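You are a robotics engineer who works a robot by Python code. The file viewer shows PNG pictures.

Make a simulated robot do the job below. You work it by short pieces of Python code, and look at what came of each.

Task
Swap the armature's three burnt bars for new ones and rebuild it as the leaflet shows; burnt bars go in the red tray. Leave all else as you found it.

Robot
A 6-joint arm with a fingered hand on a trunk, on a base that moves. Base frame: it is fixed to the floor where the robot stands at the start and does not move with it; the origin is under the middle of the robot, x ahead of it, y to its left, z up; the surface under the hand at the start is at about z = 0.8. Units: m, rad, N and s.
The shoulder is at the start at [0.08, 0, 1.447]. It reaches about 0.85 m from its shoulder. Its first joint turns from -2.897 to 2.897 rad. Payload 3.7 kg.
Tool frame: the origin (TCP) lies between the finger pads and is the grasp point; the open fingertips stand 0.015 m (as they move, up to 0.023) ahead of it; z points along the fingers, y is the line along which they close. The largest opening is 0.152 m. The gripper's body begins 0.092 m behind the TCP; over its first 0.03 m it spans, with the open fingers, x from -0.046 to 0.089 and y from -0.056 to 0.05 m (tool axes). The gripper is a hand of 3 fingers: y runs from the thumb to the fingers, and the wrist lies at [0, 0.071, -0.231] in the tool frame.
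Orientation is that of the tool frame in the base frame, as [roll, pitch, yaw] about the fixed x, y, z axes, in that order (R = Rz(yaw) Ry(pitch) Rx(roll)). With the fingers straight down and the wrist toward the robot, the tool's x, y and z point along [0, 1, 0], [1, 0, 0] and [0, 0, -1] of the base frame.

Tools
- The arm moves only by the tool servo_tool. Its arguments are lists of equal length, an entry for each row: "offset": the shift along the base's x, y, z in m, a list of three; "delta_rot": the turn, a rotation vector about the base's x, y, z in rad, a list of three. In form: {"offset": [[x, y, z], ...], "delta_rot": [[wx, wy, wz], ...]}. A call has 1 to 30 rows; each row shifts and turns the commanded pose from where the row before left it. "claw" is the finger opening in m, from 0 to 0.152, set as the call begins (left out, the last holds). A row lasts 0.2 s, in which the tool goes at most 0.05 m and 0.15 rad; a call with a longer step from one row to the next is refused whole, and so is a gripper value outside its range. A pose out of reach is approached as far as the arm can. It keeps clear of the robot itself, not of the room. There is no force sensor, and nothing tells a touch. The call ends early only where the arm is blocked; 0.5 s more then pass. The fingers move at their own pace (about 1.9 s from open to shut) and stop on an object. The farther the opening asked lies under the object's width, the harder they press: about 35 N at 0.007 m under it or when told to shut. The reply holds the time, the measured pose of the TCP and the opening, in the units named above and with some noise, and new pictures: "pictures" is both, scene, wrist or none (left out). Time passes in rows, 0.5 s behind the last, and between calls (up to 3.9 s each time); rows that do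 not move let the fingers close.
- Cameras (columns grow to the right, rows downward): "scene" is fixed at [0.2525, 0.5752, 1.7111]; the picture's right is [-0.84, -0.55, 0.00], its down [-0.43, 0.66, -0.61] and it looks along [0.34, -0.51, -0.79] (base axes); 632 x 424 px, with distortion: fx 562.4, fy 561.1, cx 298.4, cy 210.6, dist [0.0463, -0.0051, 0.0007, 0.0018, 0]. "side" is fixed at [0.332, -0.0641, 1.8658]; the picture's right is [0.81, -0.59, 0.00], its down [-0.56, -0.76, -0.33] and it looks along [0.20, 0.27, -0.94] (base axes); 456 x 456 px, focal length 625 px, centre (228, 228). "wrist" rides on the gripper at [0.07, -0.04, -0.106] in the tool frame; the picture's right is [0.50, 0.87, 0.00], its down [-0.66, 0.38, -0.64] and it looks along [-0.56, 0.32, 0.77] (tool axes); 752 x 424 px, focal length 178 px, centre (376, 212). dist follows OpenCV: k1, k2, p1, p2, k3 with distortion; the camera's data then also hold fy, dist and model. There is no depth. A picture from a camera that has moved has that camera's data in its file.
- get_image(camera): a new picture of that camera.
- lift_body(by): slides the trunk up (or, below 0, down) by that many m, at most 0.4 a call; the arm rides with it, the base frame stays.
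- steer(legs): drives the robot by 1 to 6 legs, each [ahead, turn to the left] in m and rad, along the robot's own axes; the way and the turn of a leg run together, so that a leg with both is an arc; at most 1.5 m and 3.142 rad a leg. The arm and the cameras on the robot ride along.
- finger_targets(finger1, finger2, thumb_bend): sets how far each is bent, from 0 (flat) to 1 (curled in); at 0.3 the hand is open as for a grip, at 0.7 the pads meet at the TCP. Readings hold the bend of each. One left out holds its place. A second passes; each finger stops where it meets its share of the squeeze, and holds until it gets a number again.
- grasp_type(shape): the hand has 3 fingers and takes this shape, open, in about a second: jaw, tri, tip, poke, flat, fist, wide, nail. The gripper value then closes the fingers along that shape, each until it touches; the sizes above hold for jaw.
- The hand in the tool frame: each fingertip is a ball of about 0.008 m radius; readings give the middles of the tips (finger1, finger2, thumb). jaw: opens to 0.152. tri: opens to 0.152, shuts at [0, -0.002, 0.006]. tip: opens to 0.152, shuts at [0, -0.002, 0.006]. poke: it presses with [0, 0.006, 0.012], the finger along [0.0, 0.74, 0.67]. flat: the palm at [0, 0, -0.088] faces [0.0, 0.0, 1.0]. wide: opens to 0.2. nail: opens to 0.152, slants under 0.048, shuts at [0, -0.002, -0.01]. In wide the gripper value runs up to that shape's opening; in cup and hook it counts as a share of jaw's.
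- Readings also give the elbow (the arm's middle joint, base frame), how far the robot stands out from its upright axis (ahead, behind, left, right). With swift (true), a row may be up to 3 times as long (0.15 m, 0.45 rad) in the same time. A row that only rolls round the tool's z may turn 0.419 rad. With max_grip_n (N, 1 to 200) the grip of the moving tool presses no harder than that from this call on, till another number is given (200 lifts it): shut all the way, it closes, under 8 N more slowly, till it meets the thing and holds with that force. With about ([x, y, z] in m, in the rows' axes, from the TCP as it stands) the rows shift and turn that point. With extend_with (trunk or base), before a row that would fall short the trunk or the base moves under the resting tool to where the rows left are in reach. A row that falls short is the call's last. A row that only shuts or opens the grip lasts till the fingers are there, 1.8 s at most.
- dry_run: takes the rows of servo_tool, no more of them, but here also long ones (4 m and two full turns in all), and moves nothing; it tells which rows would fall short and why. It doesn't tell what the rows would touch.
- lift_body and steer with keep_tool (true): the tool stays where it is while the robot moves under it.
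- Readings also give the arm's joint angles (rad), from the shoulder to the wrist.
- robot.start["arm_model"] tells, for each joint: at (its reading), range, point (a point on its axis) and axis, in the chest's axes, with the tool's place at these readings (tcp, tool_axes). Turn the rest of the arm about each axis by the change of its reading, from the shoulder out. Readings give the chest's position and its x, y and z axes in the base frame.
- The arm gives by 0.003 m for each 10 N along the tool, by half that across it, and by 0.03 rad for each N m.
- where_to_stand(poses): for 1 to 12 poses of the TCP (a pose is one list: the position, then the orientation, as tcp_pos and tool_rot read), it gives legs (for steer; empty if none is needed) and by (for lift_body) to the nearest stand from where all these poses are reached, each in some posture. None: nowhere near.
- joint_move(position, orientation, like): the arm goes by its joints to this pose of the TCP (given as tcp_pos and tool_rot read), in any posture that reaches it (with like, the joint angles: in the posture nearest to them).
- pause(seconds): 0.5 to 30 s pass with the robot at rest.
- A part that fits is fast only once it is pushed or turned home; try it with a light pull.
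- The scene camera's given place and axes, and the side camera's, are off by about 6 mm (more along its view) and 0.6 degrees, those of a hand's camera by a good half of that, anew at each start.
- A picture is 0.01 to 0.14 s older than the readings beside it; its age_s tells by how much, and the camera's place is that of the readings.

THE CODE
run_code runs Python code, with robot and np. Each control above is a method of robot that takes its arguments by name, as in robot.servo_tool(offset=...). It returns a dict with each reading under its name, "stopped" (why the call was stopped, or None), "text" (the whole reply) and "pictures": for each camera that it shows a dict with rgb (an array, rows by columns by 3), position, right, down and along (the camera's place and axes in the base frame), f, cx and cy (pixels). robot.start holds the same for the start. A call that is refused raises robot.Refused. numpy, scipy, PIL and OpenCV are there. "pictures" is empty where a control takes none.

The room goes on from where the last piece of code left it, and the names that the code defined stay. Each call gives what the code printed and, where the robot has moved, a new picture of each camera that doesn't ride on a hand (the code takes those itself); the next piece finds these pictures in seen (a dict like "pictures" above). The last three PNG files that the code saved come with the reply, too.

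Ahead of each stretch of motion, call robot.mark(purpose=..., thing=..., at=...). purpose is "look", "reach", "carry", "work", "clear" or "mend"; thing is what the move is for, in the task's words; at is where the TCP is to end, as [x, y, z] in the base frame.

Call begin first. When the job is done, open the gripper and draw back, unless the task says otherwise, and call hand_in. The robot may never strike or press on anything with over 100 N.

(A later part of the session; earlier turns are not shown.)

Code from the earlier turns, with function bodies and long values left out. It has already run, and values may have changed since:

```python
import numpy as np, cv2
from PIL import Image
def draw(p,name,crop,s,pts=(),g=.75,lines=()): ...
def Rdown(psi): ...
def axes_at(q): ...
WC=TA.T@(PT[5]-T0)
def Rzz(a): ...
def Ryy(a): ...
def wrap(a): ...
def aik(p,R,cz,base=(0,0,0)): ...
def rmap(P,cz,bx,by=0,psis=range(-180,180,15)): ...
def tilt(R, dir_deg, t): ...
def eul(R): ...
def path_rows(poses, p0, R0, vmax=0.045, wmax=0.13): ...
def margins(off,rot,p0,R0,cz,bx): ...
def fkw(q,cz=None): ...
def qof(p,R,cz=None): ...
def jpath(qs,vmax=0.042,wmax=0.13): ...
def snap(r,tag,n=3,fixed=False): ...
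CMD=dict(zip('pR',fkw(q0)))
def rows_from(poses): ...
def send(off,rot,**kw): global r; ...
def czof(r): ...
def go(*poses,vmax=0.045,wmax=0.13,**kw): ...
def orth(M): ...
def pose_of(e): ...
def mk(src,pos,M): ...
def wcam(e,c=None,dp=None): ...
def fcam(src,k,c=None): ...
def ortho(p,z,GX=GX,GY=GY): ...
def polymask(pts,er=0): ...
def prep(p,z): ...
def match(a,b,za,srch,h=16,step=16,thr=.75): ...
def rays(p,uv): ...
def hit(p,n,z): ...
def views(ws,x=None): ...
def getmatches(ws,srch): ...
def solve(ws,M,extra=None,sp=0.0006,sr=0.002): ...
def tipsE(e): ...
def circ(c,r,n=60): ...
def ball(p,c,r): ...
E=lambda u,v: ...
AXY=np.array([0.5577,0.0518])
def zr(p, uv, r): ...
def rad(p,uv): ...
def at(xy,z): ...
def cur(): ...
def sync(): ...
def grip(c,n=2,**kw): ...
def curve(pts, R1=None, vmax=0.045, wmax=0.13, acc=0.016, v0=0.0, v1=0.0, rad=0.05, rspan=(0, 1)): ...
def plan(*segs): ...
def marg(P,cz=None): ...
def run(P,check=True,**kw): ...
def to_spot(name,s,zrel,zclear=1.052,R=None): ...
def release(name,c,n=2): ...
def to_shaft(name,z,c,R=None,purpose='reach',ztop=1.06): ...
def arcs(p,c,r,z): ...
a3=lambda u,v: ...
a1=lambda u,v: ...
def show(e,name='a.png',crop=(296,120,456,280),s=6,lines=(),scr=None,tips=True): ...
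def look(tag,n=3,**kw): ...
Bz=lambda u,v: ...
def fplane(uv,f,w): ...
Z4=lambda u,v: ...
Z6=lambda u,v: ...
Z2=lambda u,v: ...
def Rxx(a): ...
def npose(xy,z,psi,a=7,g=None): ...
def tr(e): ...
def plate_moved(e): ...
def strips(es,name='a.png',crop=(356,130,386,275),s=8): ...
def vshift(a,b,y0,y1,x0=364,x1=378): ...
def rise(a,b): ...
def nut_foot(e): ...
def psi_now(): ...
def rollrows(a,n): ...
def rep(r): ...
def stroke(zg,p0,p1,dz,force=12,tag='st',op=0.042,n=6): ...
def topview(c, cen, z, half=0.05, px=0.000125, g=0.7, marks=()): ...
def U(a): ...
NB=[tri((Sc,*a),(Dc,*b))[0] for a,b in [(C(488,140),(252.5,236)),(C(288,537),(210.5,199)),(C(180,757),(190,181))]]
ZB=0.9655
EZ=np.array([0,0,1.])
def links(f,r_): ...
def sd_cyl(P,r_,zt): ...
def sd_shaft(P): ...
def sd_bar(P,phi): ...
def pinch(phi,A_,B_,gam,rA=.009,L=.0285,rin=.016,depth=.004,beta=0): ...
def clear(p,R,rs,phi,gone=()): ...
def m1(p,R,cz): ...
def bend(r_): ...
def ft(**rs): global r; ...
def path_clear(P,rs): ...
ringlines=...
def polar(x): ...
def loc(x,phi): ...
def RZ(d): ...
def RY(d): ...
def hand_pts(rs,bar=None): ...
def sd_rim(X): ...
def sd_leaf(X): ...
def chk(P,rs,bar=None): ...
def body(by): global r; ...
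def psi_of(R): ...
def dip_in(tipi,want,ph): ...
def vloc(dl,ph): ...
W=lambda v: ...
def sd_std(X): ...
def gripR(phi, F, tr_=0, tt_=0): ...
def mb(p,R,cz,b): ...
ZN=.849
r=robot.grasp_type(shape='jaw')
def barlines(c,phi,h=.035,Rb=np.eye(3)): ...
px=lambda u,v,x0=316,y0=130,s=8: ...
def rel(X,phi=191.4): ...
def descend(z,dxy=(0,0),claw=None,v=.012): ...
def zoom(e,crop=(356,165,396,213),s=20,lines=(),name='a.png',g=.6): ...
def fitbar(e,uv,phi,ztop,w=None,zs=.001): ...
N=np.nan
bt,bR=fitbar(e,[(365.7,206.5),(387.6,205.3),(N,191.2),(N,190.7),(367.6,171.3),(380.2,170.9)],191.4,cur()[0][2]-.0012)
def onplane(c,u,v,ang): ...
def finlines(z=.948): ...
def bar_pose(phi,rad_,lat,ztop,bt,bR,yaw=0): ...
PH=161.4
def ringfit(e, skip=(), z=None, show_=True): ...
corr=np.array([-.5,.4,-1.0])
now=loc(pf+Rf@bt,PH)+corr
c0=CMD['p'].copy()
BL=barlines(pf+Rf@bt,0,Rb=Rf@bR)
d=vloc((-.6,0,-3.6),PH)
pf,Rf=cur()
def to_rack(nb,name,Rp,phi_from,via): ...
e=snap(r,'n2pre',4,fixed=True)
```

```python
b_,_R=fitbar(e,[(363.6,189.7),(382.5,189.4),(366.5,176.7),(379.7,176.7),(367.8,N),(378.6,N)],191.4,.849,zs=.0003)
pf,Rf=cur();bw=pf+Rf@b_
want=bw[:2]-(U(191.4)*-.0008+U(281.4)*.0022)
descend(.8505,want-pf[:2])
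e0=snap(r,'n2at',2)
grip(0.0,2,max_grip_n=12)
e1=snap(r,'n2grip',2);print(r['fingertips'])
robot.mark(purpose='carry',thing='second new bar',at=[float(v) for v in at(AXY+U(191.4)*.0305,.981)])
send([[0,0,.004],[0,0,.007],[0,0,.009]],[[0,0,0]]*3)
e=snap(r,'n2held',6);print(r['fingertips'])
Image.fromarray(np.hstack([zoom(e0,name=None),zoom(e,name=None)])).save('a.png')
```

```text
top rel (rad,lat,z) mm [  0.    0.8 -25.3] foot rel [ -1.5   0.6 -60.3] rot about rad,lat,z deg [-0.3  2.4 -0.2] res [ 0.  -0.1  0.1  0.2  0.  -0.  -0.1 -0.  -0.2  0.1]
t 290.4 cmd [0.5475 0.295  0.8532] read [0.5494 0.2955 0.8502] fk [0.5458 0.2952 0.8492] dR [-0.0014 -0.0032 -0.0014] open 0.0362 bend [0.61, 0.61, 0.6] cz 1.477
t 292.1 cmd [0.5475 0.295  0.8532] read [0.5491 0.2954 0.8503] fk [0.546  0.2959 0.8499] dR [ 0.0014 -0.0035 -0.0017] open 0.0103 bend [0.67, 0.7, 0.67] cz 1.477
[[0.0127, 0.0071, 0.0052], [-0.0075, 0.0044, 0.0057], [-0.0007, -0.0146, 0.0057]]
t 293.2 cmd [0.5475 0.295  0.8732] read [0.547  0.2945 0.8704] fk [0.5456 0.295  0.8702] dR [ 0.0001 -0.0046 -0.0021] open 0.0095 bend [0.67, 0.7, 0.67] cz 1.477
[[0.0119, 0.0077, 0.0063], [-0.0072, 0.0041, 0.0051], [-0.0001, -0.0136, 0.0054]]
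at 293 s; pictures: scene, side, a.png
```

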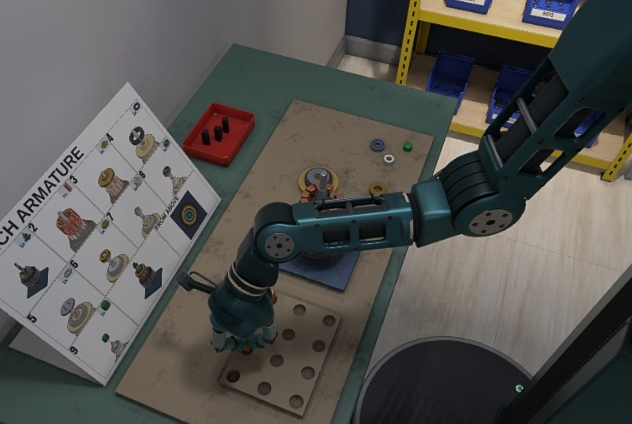

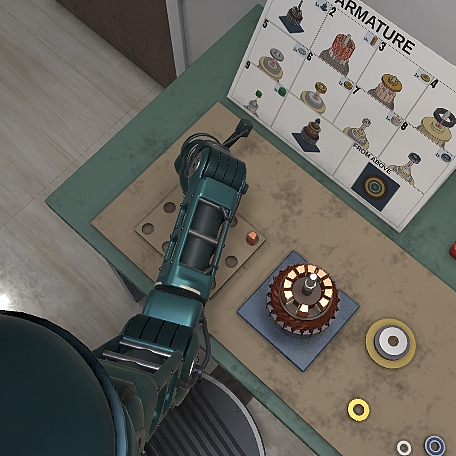

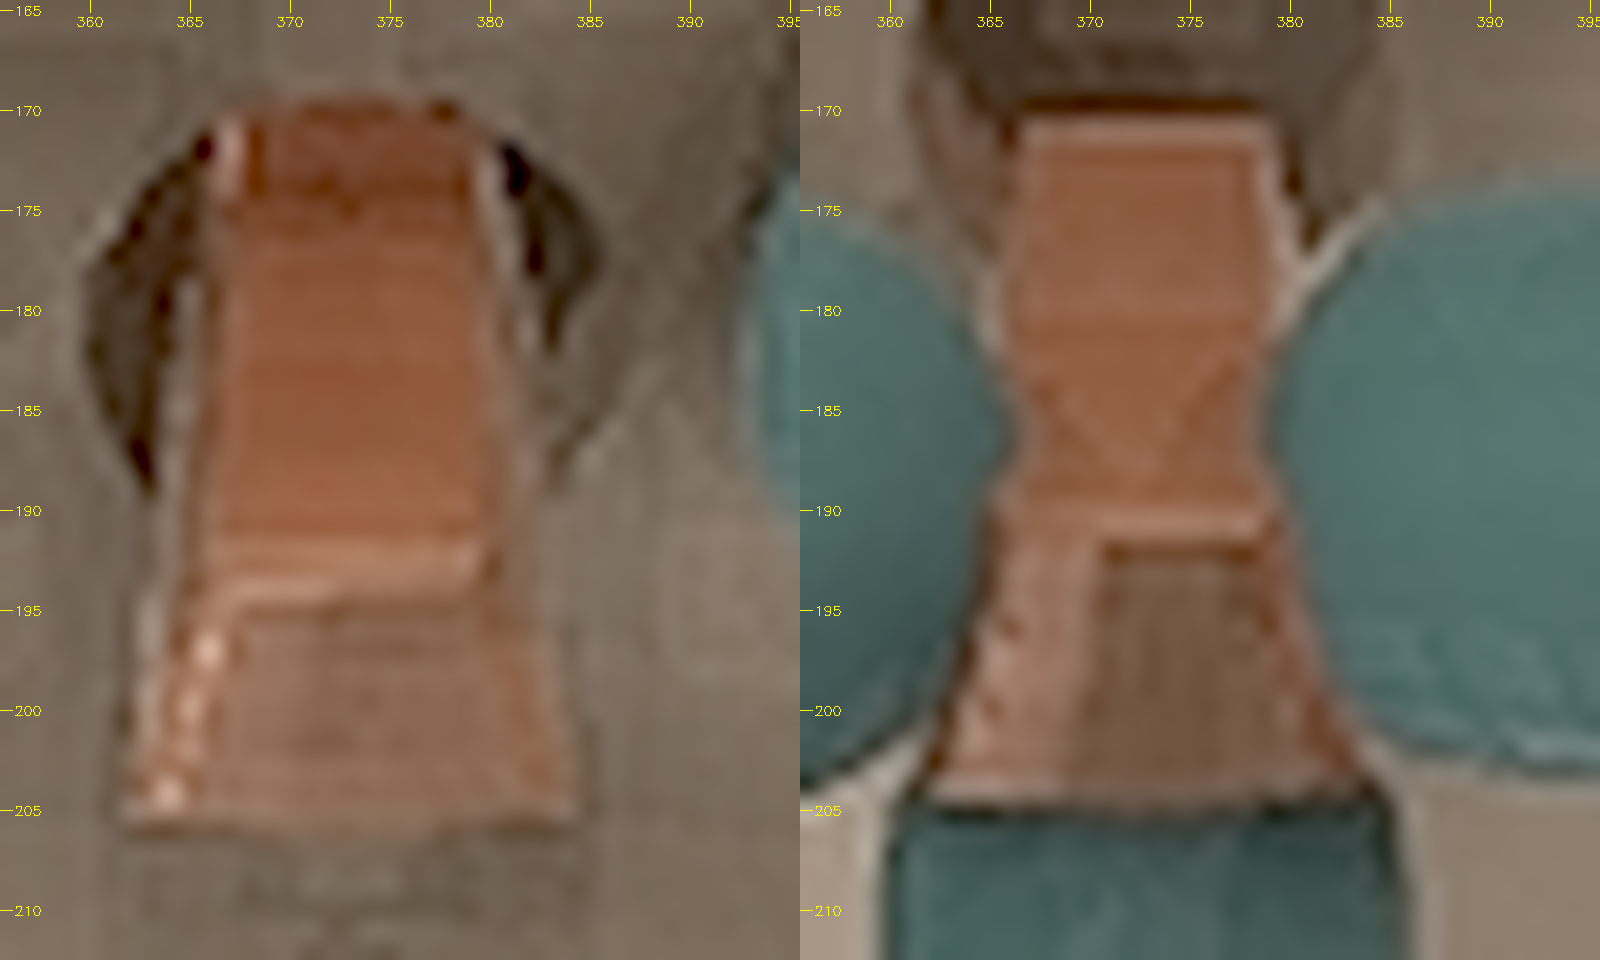

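```python
_=fitbar(e0,[(361.8,205.6),(384.2,205.4),(365.6,191.4),(380.6,191.4),(367.2,N),(379.3,N)],191.4,.849)
bt,bR=fitbar(e,[(361.6,204.5),(384.0,204.0),(N,189.7),(N,189.7),(366.4,170.2),(379.0,170.2)],191.4,cur()[0][2]-.0009)
PH=191.4;RJ={'t':.014,'f1':.015,'f2':.012}
off=cur()[0]-CMD['p'];print(off)
pp,Rh=bar_pose(PH,47,0,.9835,bt,bR);pp=pp+[0,0,.002]
c0=CMD['p'].copy()
P=plan(dict(pts=[at(c0,.92),(0.485,.17,.988),pp+vloc((24,-8,2),PH),pp],R1=Rh,rspan=(.1,.9),rad=.05,acc=.012))
m=marg(P);C=chk(P,RJ,(bt,bt-bR[:,2]*.035));print(len(P),m,C[:2],pp,psi_of(Rh))
if min(m)>.06 and C[:2].min()>=1:
    run(P)
    e=snap(r,'n2out',4,fixed=True)
    pf,Rf=cur();BL=barlines(pf+Rf@bt,0,Rb=Rf@bR)
    show(e,'a.png',crop=(326,110,426,230),s=7,lines=ringlines(ZB)+BL,scr=(305,180,375,255))
    print(loc(pf+Rf@bt,PH),r['fingertips'],[loc(x,PH) for x in tipsE(e)])
    d2,d3=ringfit(e,skip=(191.4,251.4));print(loc(at(AXY,ZB)+d2,PH),loc(at(AXY,ZB)+d3,PH))
```

```text
top rel (rad,lat,z) mm [-1.9  1.  -0.2] foot rel [ -2.8   0.9 -35.2] rot about rad,lat,z deg [-0.2  1.5 -0.5] res [ 0.3 -0.1 -0.2  0.2 -0.1 -0.1  0.  -0.  -0.3  0.2]
top rel (rad,lat,z) mm [-2.7  0.7 -1. ] foot rel [ -0.8   0.5 -36. ] rot about rad,lat,z deg [-0.4 -3.   0.4] res [ 0.2  0.1 -0.2  0.3 -0.1 -0.3  0.1  0.  -0.1 -0.1]
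[-0.0019  0.     -0.003 ]
11 [0.57, 0.53, 0.5, 0.51, 0.53, 0.44, 0.36, 0.33, 0.31, 0.28, 0.28] [[136 145 148 136 102  69  36  24  35  32  26]
 [148 156 140 109  83  66  47  27  21   8   1]] [0.5088 0.0427 0.9864] -109.04438280018971
t 295.9 cmd [0.5088 0.0427 0.9864] read [0.5096 0.0436 0.9844] fk [0.5076 0.0427 0.9845] dR [-0.001   0.0042  0.0034] open 0.01 bend [0.67, 0.7, 0.67] cz 1.477
[48.2 -0.3 18.1] [[0.0119, 0.0077, 0.0063], [-0.0072, 0.0041, 0.0051], [-0.0001, -0.0136, 0.0054]] [array([44.2, 11.7, 13.1]), array([58.9, -1.1, 13.4]), array([ 43.8, -12.8,  13.8])]
hand true - FK, mm: z fixed [ 0.88 -0.57] 0.442  z free [ 0.54 -0.75 -2.28] 0.445
[-0.8  0.7  0. ] [-0.4  0.8 -2.3]
at 296 s; pictures: scene, side, a.png
```

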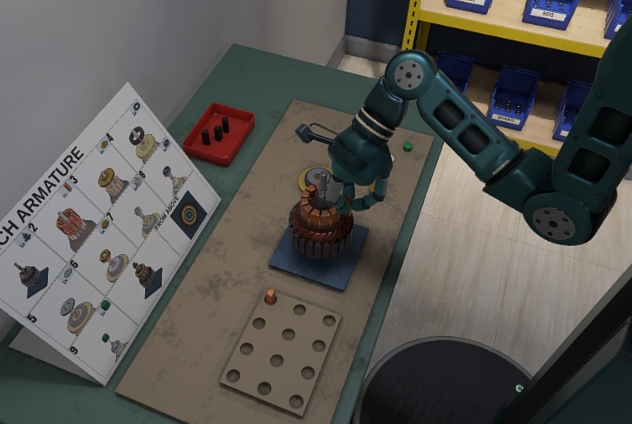

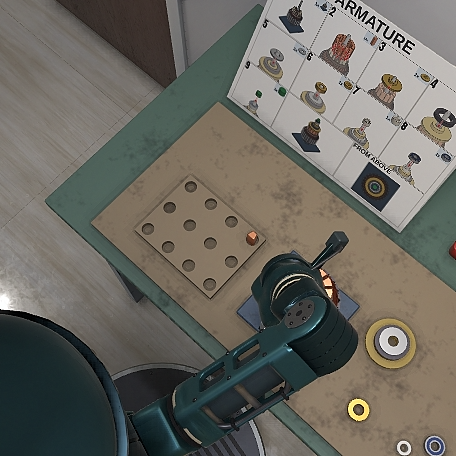

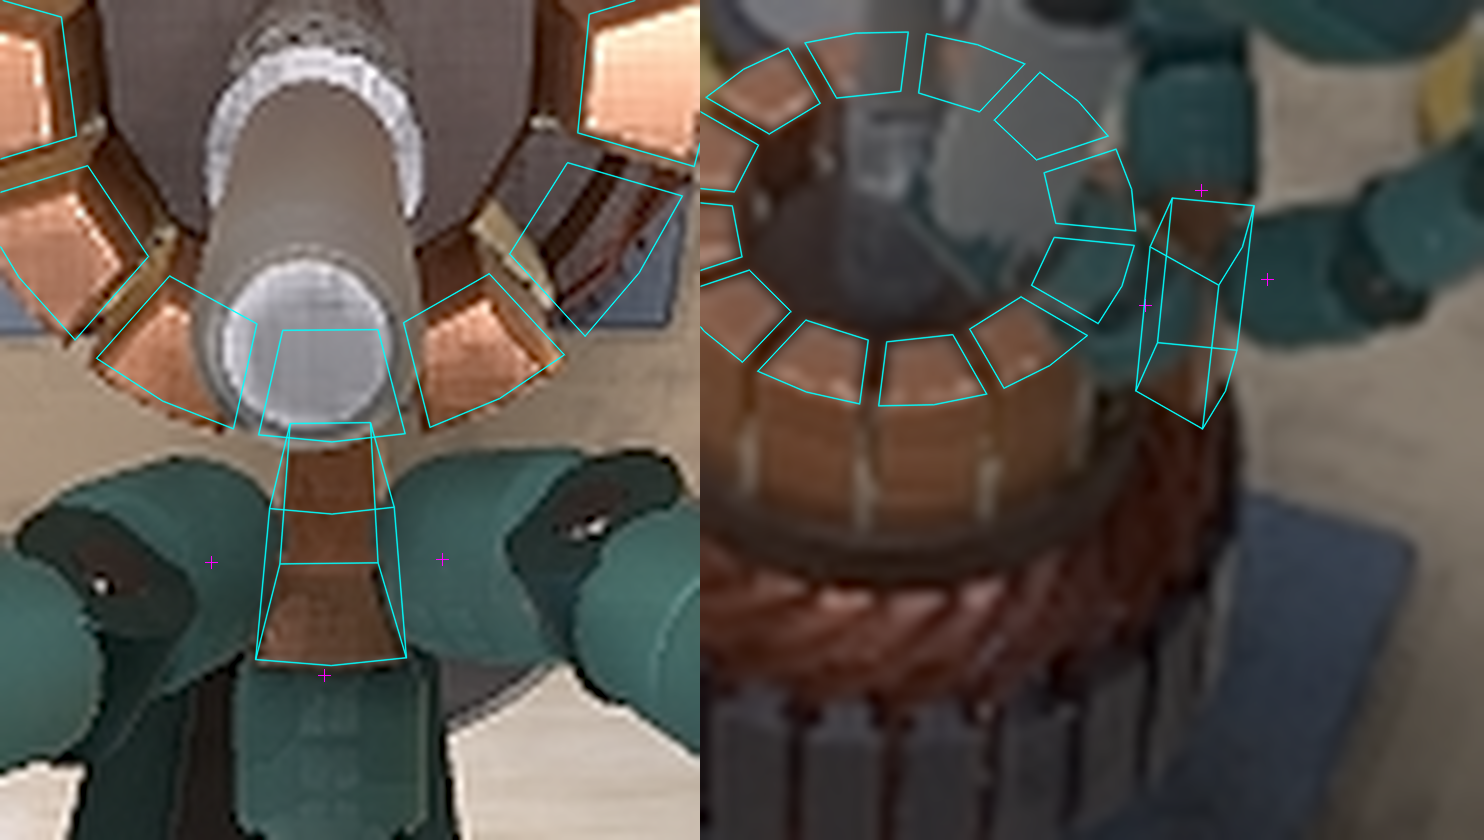

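```python
pf,Rf=cur();corr=np.array([-.7,.7,-1.5]);now=loc(pf+Rf@bt,PH)+corr
d=vloc(np.array([29.8,0,now[2]-1.5])-now,PH);c0=CMD['p'].copy()
run(plan(dict(pts=[c0+d*np.array([.25,.25,1]),c0+d],vmax=.005,acc=.0025,rad=.003)))
e=snap(r,'n2in',4,fixed=True)
pf,Rf=cur();BL=barlines(pf+Rf@bt,0,Rb=Rf@bR)
show(e,'a.png',crop=(326,110,426,230),s=7,lines=ringlines(ZB)+BL,scr=(305,180,375,255))
print(loc(pf+Rf@bt,PH)+corr,r['fingertips'],pf-CMD['p'],[loc(x,PH) for x in tipsE(e)])
d2,d3=ringfit(e,skip=(161.4,191.4,221.4,251.4));print(loc(at(AXY,ZB)+d2,PH),loc(at(AXY,ZB)+d3,PH))
```

```text
t 297.6 cmd [0.5261 0.0466 0.9849] read [0.5249 0.046  0.9822] fk [0.5252 0.0474 0.982 ] dR [-0.0026  0.0014  0.0028] open 0.0104 bend [0.67, 0.7, 0.67] cz 1.477
[29.3 -0.7 14.1] [[0.0119, 0.0077, 0.0063], [-0.0072, 0.0041, 0.0051], [-0.0001, -0.0136, 0.0054]] [-0.0009  0.0008 -0.0029] [array([26. , 10.6, 10.7]), array([40.7, -2.1, 10.9]), array([ 25.6, -13.8,  11.4])]
hand true - FK, mm: z fixed [ 0.48 -0.11] 0.469  z free [ 0.28 -0.18 -0.74] 0.471
[-0.4  0.2  0. ] [-0.2  0.2 -0.7]
at 298 s; pictures: scene, side, a.png
```

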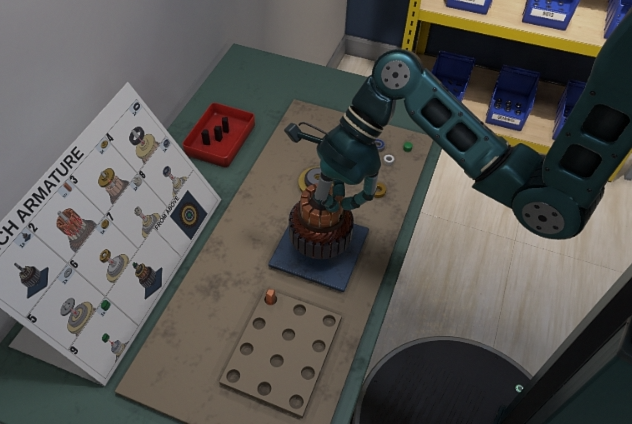

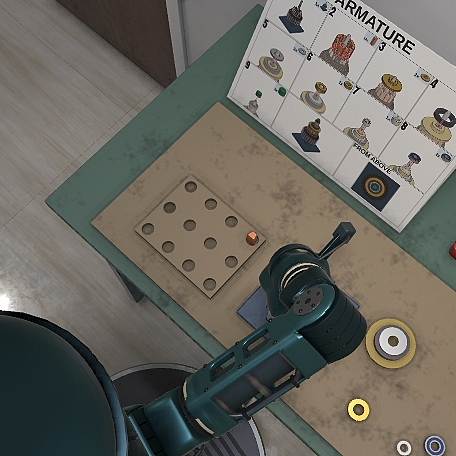

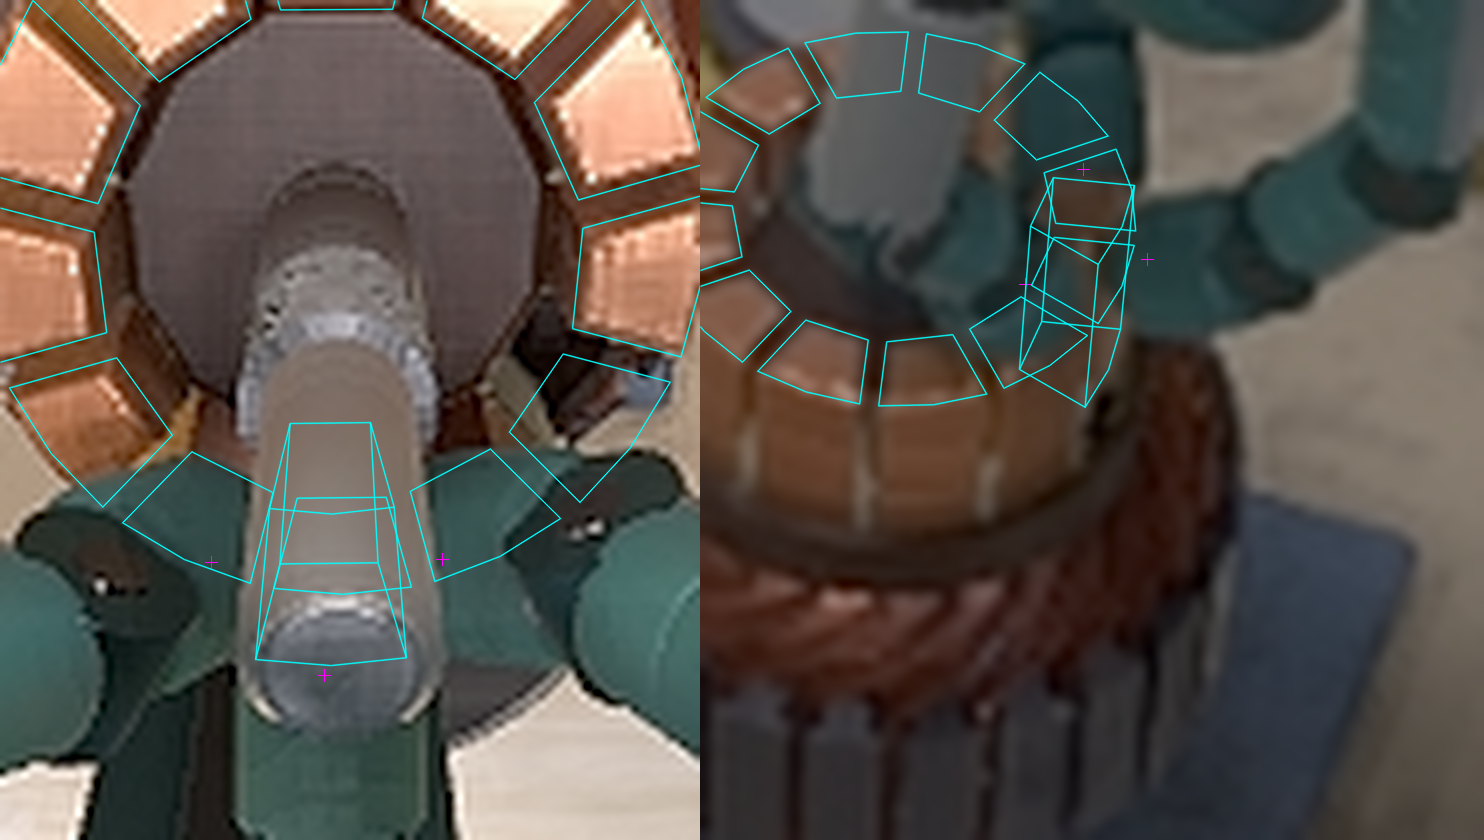

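```python
send([vloc((0.2,1.0,-1.2),PH).tolist()],[[0,0,0]])
robot.mark(purpose='clear',thing='second new bar',at=[float(v) for v in CMD['p']+vloc((25,0,12),PH)])
grip(0.024,2)
e=snap(r,'n2rel',4,fixed=True)
show(e,'a.png',crop=(326,110,426,230),s=7,lines=ringlines(ZB),scr=(305,180,375,255))
print(r['fingertips'],[loc(x,PH) for x in tipsE(e)])
for ps in (-108.6,-60,-30,-18,-8,-125,-133,-138.6): print(ps,[m1(at(NB[0],z),Rdown(ps),1.477) for z in(.851,.88,.92)])
```

```text
t 298.3 cmd [0.5261 0.0456 0.9837] read [0.5261 0.046  0.9819] fk [0.5246 0.0468 0.9811] dR [0.0001 0.002  0.0033] open 0.0103 bend [0.67, 0.7, 0.67] cz 1.477
t 299.8 cmd [0.5261 0.0456 0.9837] read [0.5265 0.0461 0.9817] fk [0.5243 0.047  0.981 ] dR [-0.0012  0.0034  0.0029] open 0.0256 bend [0.64, 0.64, 0.63] cz 1.477
[[0.0162, 0.01, 0.0062], [-0.0172, 0.01, 0.006], [0.0002, -0.0207, 0.0061]] [array([24.4, 15. ,  9.9]), array([53.2, -1.9,  8.5]), array([ 22.7, -19.6,   9.8])]
-108.6 [(0.9, 2.1), (0.83, 2.2), (0.73, 2.3)]
-60 [(0.46, 1.3), (0.37, 1.4), (0.24, 1.5)]
-30 [(0.26, 0.9), (0.13, 1.0), (-0.01, 1.1)]
-18 [(0.2, 0.7), (0.07, 0.8), (-0.09, 0.9)]
-8 [(0.18, 0.6), (0.02, 0.6), (-0.14, 0.7)]
-125 [(0.54, 2.5), (0.48, 2.5), (0.42, 2.6)]
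-133 [(0.33, 2.7), (0.29, 2.7), (0.24, 2.8)]
-138.6 [(0.18, 2.8), (0.15, 2.9), (0.12, 2.9)]
at 300 s; pictures: scene, side, a.png
```

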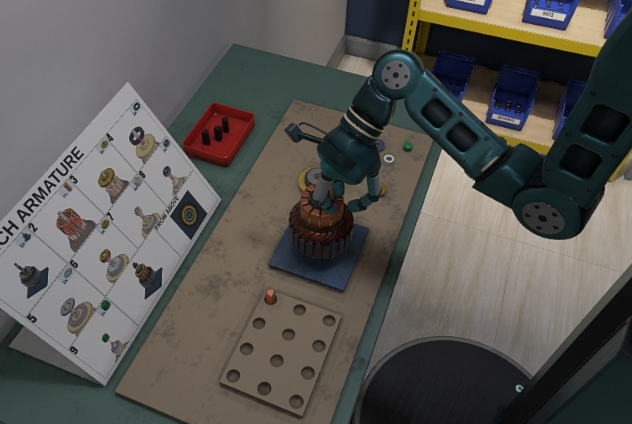

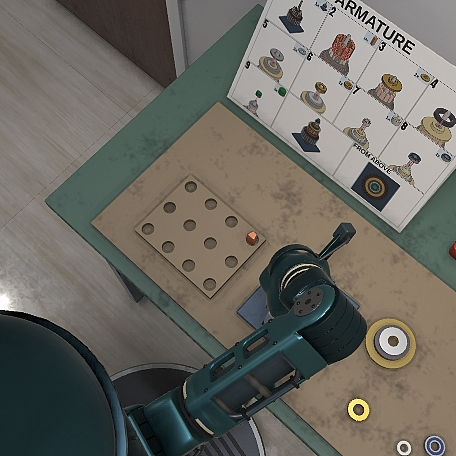

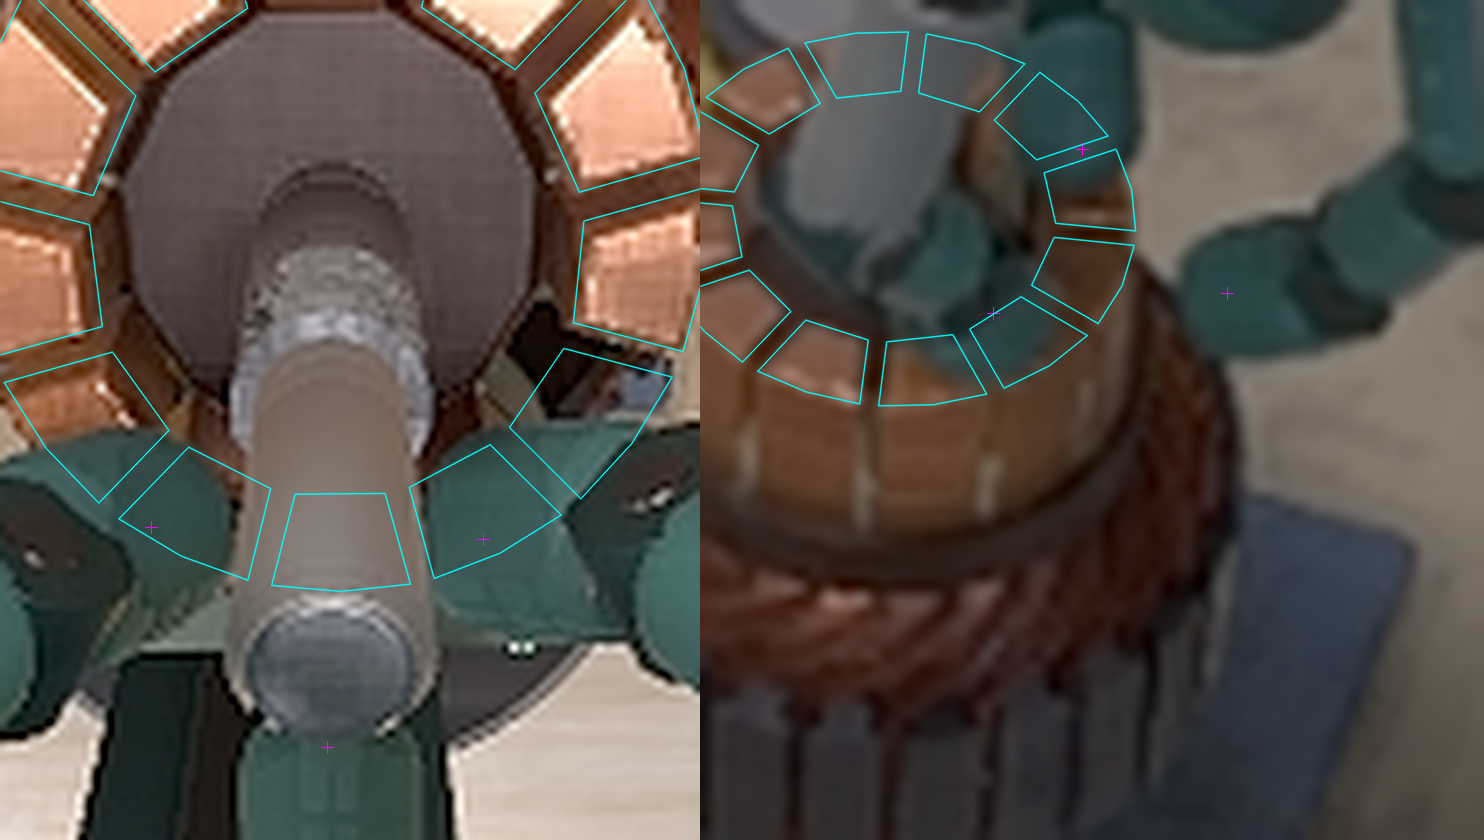

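```python
to_rack(NB[0],'third new bar',gripR(191.4,'f2'),PH,[CMD['p']+vloc((48,-6,20),PH),(0.485,0.14,0.99)])
e=snap(r,'n3pre',4,fixed=True)
zoom(e,(352,152,392,200),name='b.png',lines=[])
_=draw(fcam(e['s'],'s'),'c.png',(290,160,360,240),10,[],lines=ringlines(ZB),g=.6)
el=np.array(r['elbow']);pf,Rf=cur();w=pf+Rf@WC;print(el,w,np.linalg.norm(np.linspace(el,w,20)-EZ*.025-at(AXY,1.031),axis=1).min())
```

```text
11 [0.28, 0.25, 0.25, 0.29, 0.36, 0.5, 0.62, 0.71, 0.78, 0.82, 0.83] [[15 24 40 28 28 43 60 73 65 55 50]
 [11 20 29 27 33 38 40 53 62 62 62]]
t 302.6 cmd [0.5678 0.1955 0.877 ] read [0.5674 0.1956 0.8746] fk [0.5667 0.1962 0.8733] dR [-0.0004  0.0006  0.0055] open 0.0372 bend [0.6, 0.61, 0.6] cz 1.477
[0.3084 0.0255 1.1426] [0.5446 0.1291 1.1038] 0.09111731694788201
at 303 s; pictures: scene, side, b.png, c.png
```

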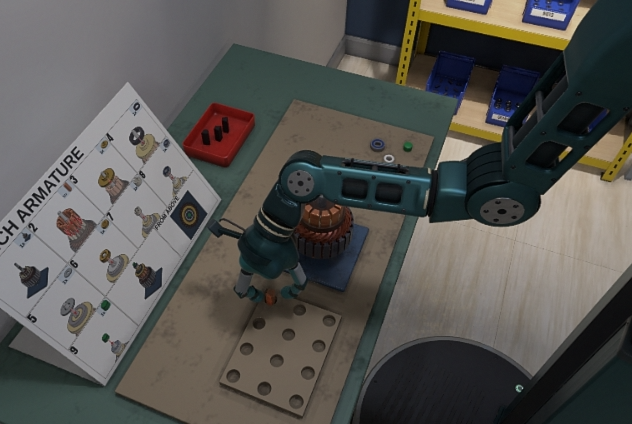

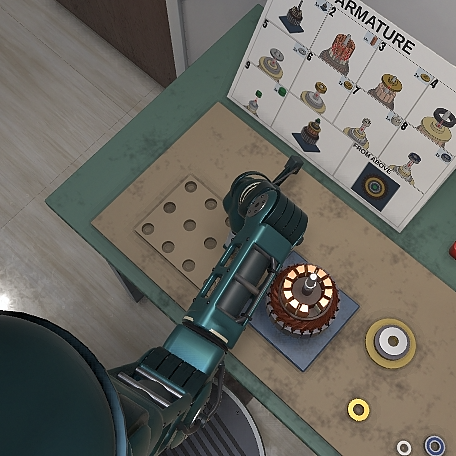

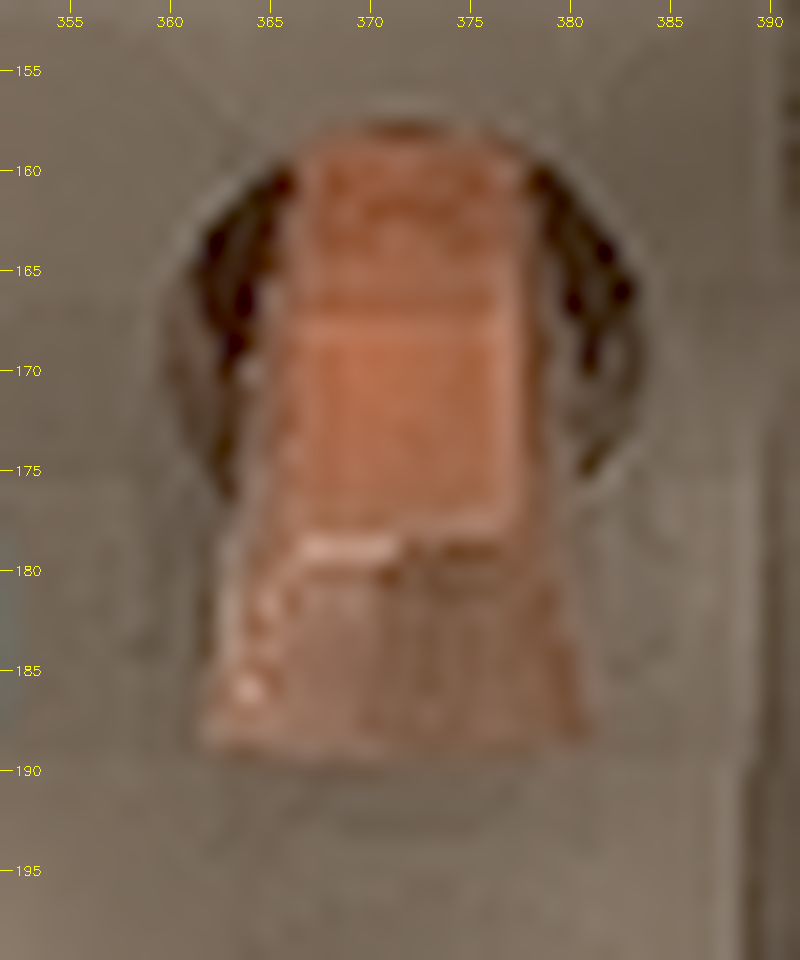

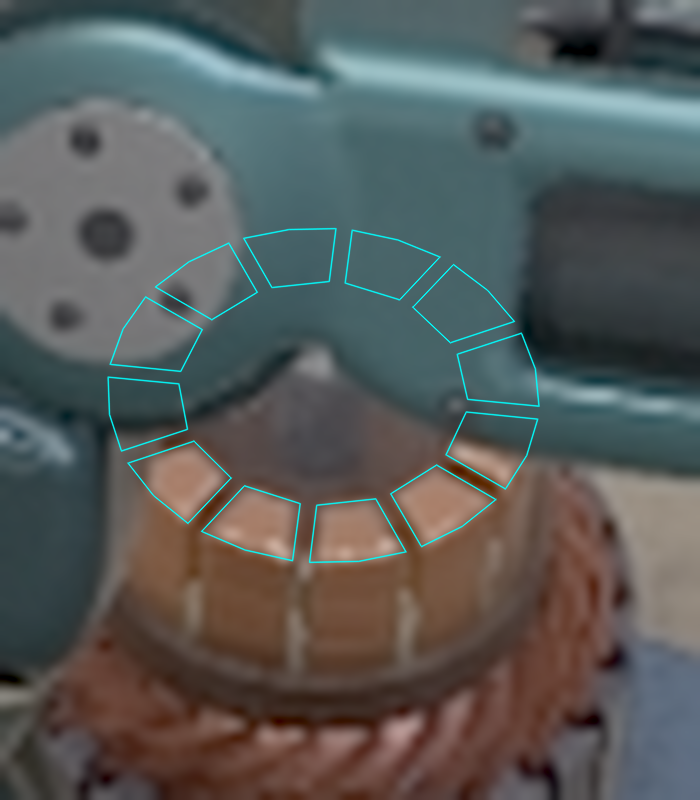

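```python
b_,_R=fitbar(e,[(361.6,189.0),(381.0,189.0),(365.0,176.6),(378.0,176.6),(366.3,N),(377.4,N)],191.4,.849,zs=.0003)
pf,Rf=cur();bw=pf+Rf@b_;HOLE=bw[:2]-U(191.4)*.0003
descend(.8505,HOLE-pf[:2])
e0=snap(r,'n3at',2)
grip(0.0,1,max_grip_n=8)
print(r['fingertips'])
robot.mark(purpose='work',thing='third new bar, turned in its rack hole to face its slot',at=[float(v) for v in CMD['p']])
o,w=rollrows(91,8)
send([[0,0,.001]]+o,[[0,0,0]]+w)
e=snap(r,'n3tw',3,fixed=True);print(r['fingertips'],cur()[0][:2]-HOLE,psi_of(cur()[1]))
Image.fromarray(np.hstack([zoom(e0,name=None),zoom(e,name=None)])).save('a.png')
```

```text
top rel (rad,lat,z) mm [ -0.8  -0.6 -24.3] foot rel [ -4.6  -0.8 -59.1] rot about rad,lat,z deg [-0.3  6.2 -0.7] res [ 0.2 -0.  -0.   0.2 -0.2 -0.2  0.   0.  -0.1  0.1]
t 303.7 cmd [0.5688 0.1963 0.8542] read [0.5683 0.1964 0.8513] fk [0.5669 0.1977 0.8518] dR [0.0014 0.0004 0.004 ] open 0.0372 bend [0.6, 0.61, 0.6] cz 1.477
t 305.4 cmd [0.5688 0.1963 0.8542] read [0.5682 0.1964 0.8516] fk [0.5663 0.1974 0.8517] dR [0.0014 0.0004 0.004 ] open 0.0114 bend [0.66, 0.69, 0.66] cz 1.477
[[0.0121, 0.008, 0.0061], [-0.0093, 0.0048, 0.0072], [-0.0002, -0.0159, 0.0063]]
t 307.9 cmd [0.5688 0.1963 0.8552] read [0.5699 0.1963 0.8536] fk [0.5674 0.197  0.8528] dR [ 0.0027 -0.0003  0.0034] open 0.0108 bend [0.68, 0.7, 0.66] cz 1.477
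[[0.0116, 0.0074, 0.0054], [-0.0078, 0.0034, 0.0052], [0.0001, -0.0138, 0.006]] [-0.0003 -0.0001] -17.40361734798561
at 308 s; pictures: scene, side, a.png
```

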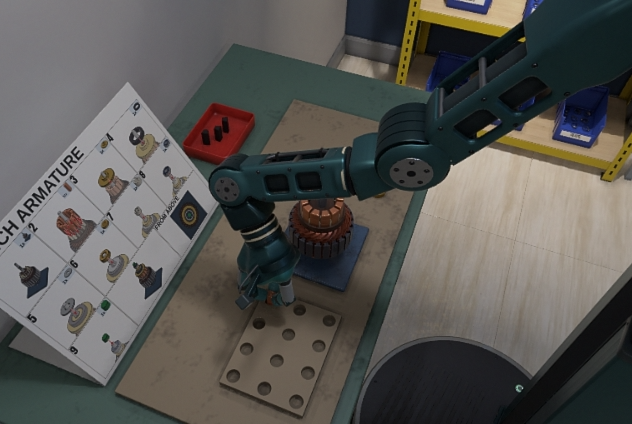

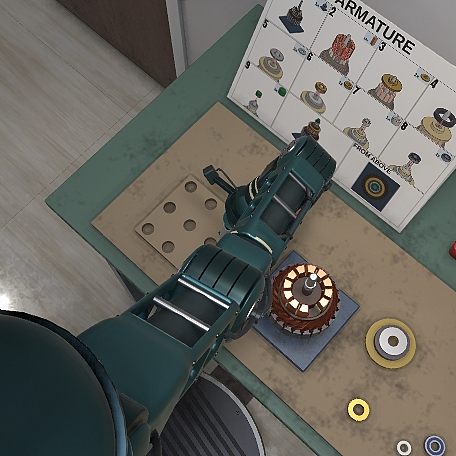

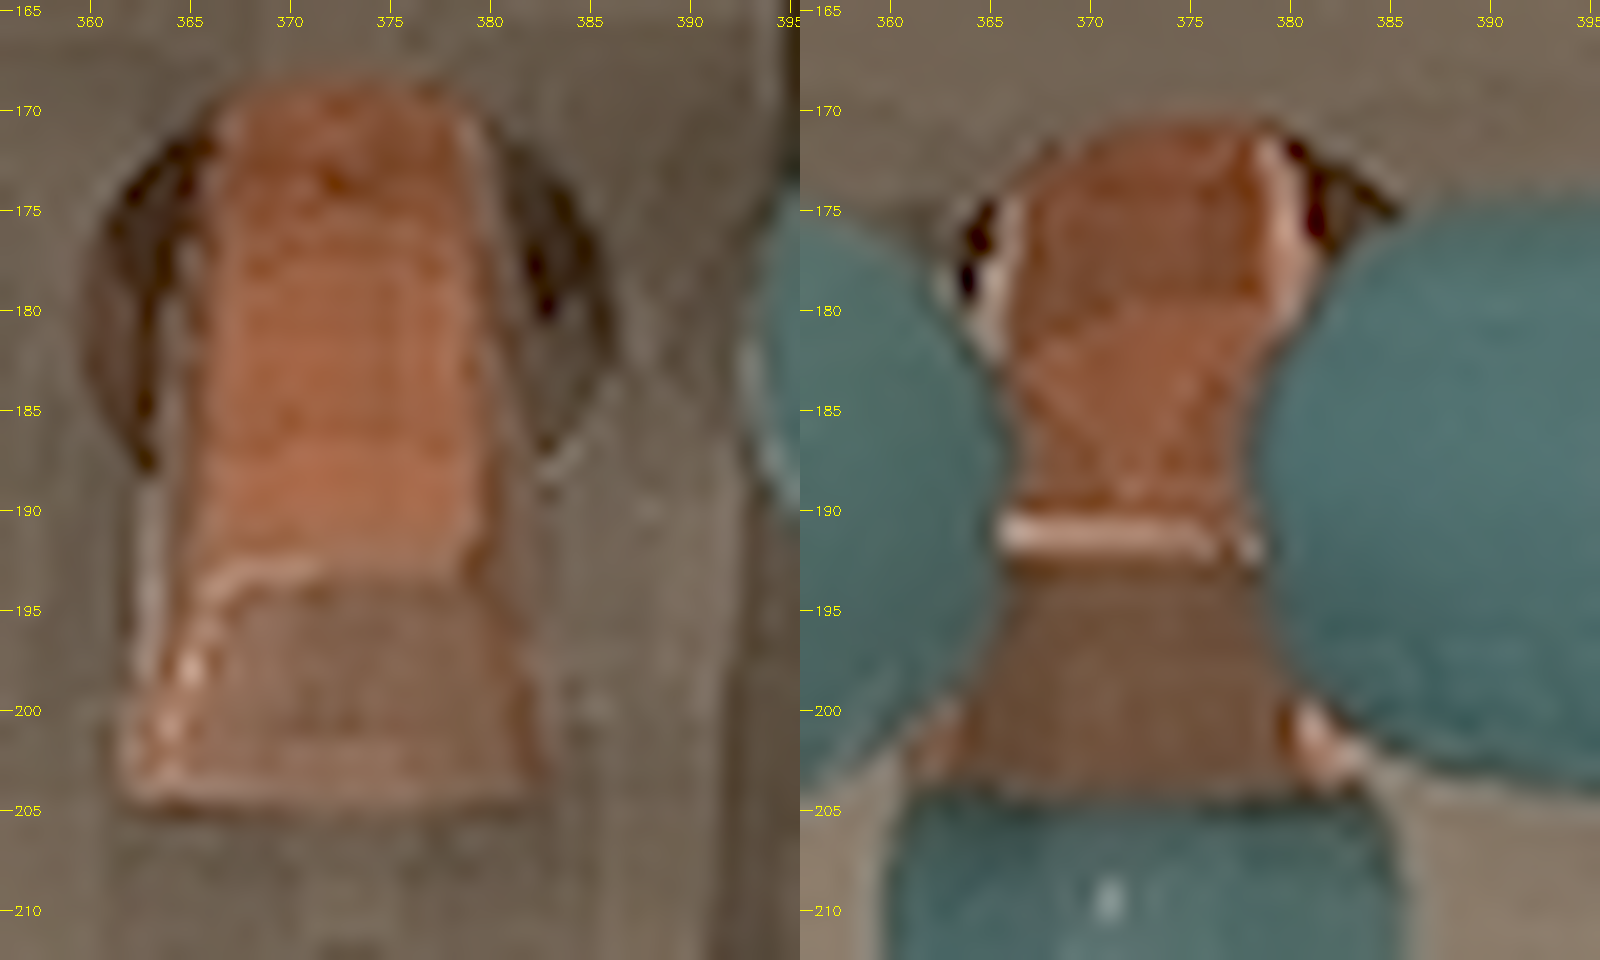

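```python
robot.mark(purpose='reach',thing='third new bar',at=[float(v) for v in CMD['p']])
o,w=rollrows(-133.5-psi_now(),9)
send([[0,0,0],[0,0,-.001]]+o,[[0,0,0]]*2+w,claw=.034)
e=snap(r,'n3re',5,fixed=True);print(r['fingertips'],cur()[0][:2]-HOLE,psi_of(cur()[1]))
Image.fromarray(np.hstack([zoom(e,(350,165,396,213),name=None),zoom(e,(350,165,396,213),name=None,lines=barlines(at(HOLE,ZN),282.6))])[:, :1840]).resize((1800,939)).save('a.png')
```

```text
t 312.1 cmd [0.5688 0.1963 0.8542] read [0.5682 0.1952 0.8531] fk [0.5673 0.1959 0.8523] dR [0.0016 0.0018 0.0001] open 0.0333 bend [0.61, 0.61, 0.61] cz 1.477
[[0.0223, 0.0116, 0.0064], [-0.0217, 0.0116, 0.0059], [0.0001, -0.025, 0.0059]] [-0.0003 -0.0011] -133.49562068503772
at 312 s; pictures: scene, side, a.png
```

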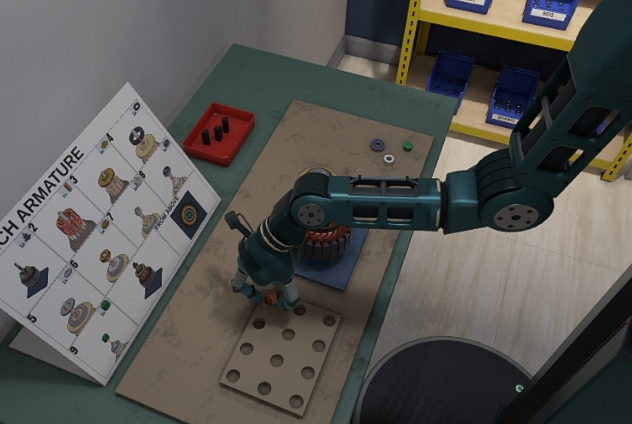

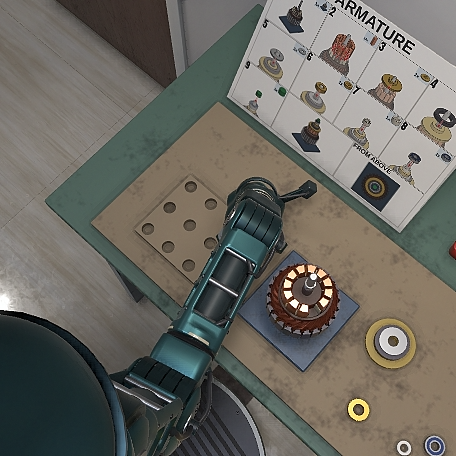

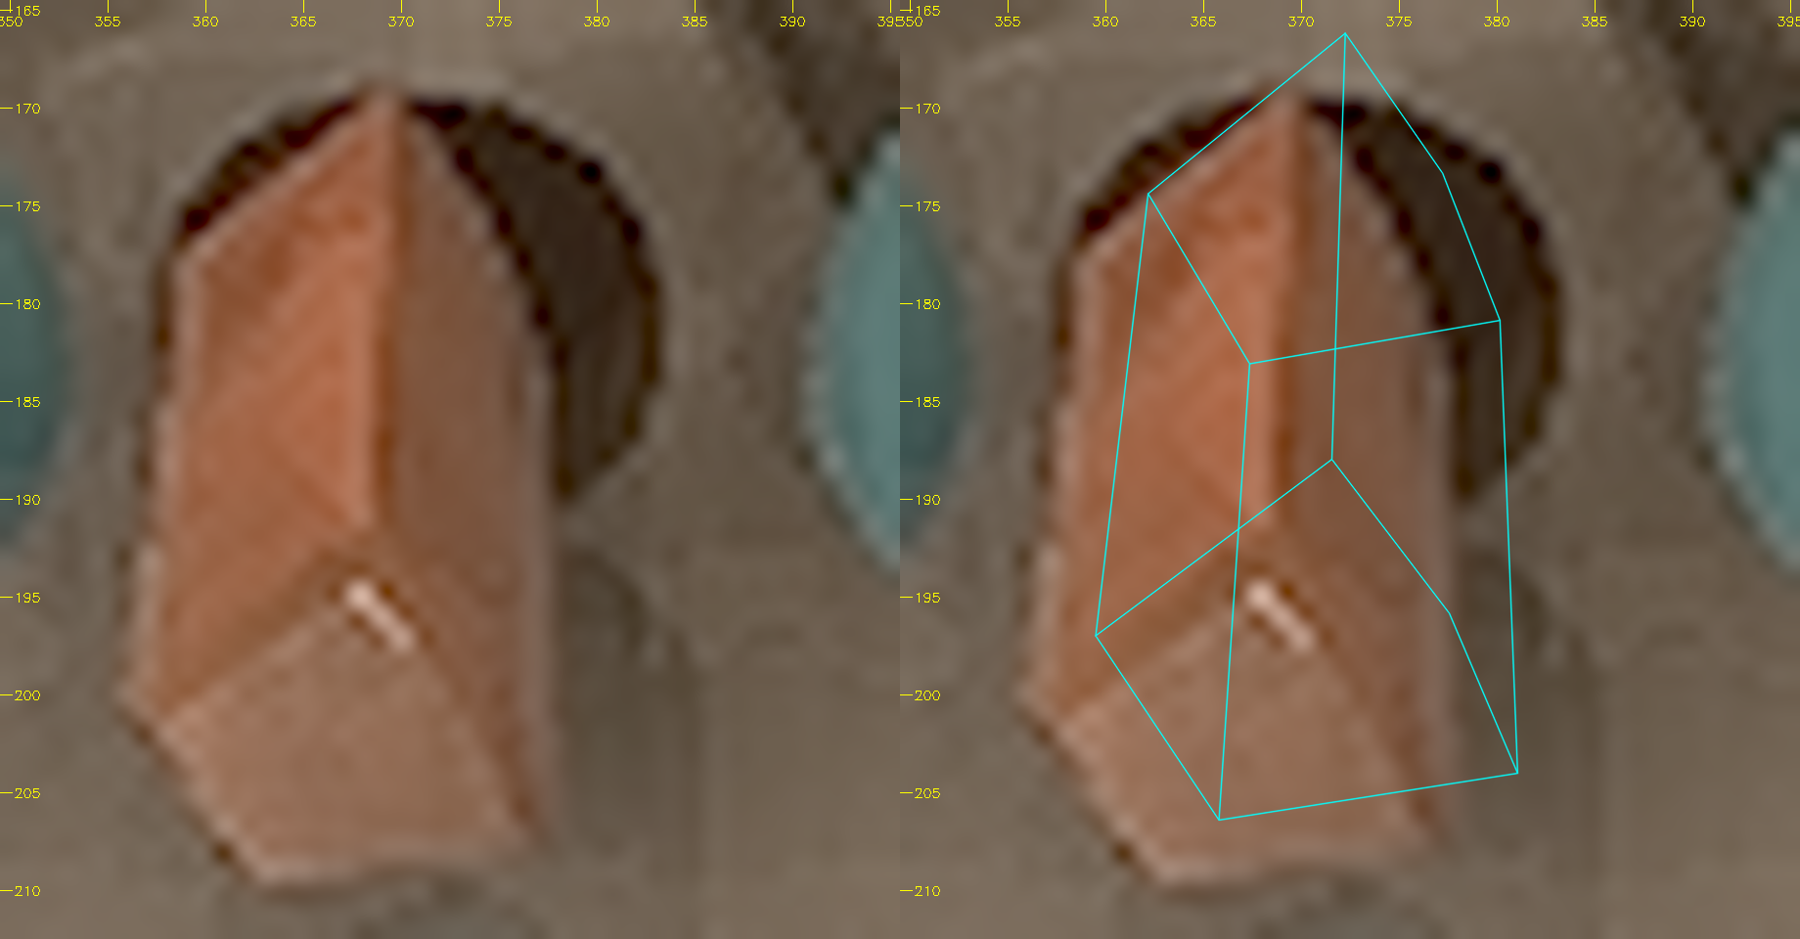

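```python
BM=np.array([[.0057,-.0083,-.0005],[.0057,.0083,-.0005],[-.0063,-.0054,-.0005],[-.0063,.0054,-.0005],[.0057,.0083,-.035],[-.0063,.0054,-.035]])
b_,_R=fitbar(e,[(377.6,207.6),(368.4,191.8),(362.4,209.8),(356.2,200.4),(369.6,168.8),(358.6,177.6)],282.6,.849,zs=.0005)
pf,Rf=cur();bw=pf+Rf@b_;PB=float(np.degrees(np.arctan2((Rf@_R)[1,0],(Rf@_R)[0,0])))%360;print(PB)
want=bw[:2]+U(PB)*.001
send([[*(want-pf[:2]),.8505-pf[2]]],[[0,0,0]])
grip(0.0,2,max_grip_n=12);print(r['fingertips'])
robot.mark(purpose='carry',thing='third new bar',at=[float(v) for v in at(AXY+U(251.4)*.0305,.981)])
send([[0,0,.004],[0,0,.007],[0,0,.009]],[[0,0,0]]*3)
e=snap(r,'n3held',6);print(r['fingertips'])
_=zoom(e,(350,165,396,213))
```

```text
top rel (rad,lat,z) mm [-5.4 -1.6 -3.3] foot rel [ -5.3  -0.9 -38.3] rot about rad,lat,z deg [ 1.2 -0.1 -1.2] res [ 0.2 -0.   0.   0.   0.2  0.2 -0.2 -0.2 -0.3  0.5  0.2 -0.5]
281.3885604031533
t 312.8 cmd [0.5662 0.2002 0.8524] read [0.5657 0.1994 0.8507] fk [0.564  0.2004 0.8499] dR [-0.0001  0.0022  0.0019] open 0.0333 bend [0.61, 0.61, 0.61] cz 1.477
t 315.0 cmd [0.5662 0.2002 0.8524] read [0.5671 0.2002 0.8498] fk [0.5651 0.201  0.8506] dR [0.0008 0.0005 0.0019] open 0.0099 bend [0.68, 0.68, 0.67] cz 1.477
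[[0.0111, 0.0062, 0.0047], [-0.0099, 0.0056, 0.0057], [0.0, -0.0132, 0.0064]]
t 316.1 cmd [0.5662 0.2002 0.8724] read [0.5657 0.2002 0.8707] fk [0.5656 0.1996 0.8702] dR [-0.      0.0013  0.0008] open 0.0099 bend [0.68, 0.68, 0.67] cz 1.477
[[0.0111, 0.0062, 0.0047], [-0.0099, 0.0056, 0.0057], [0.0, -0.0132, 0.0064]]
at 316 s; pictures: scene, side, a.png
```

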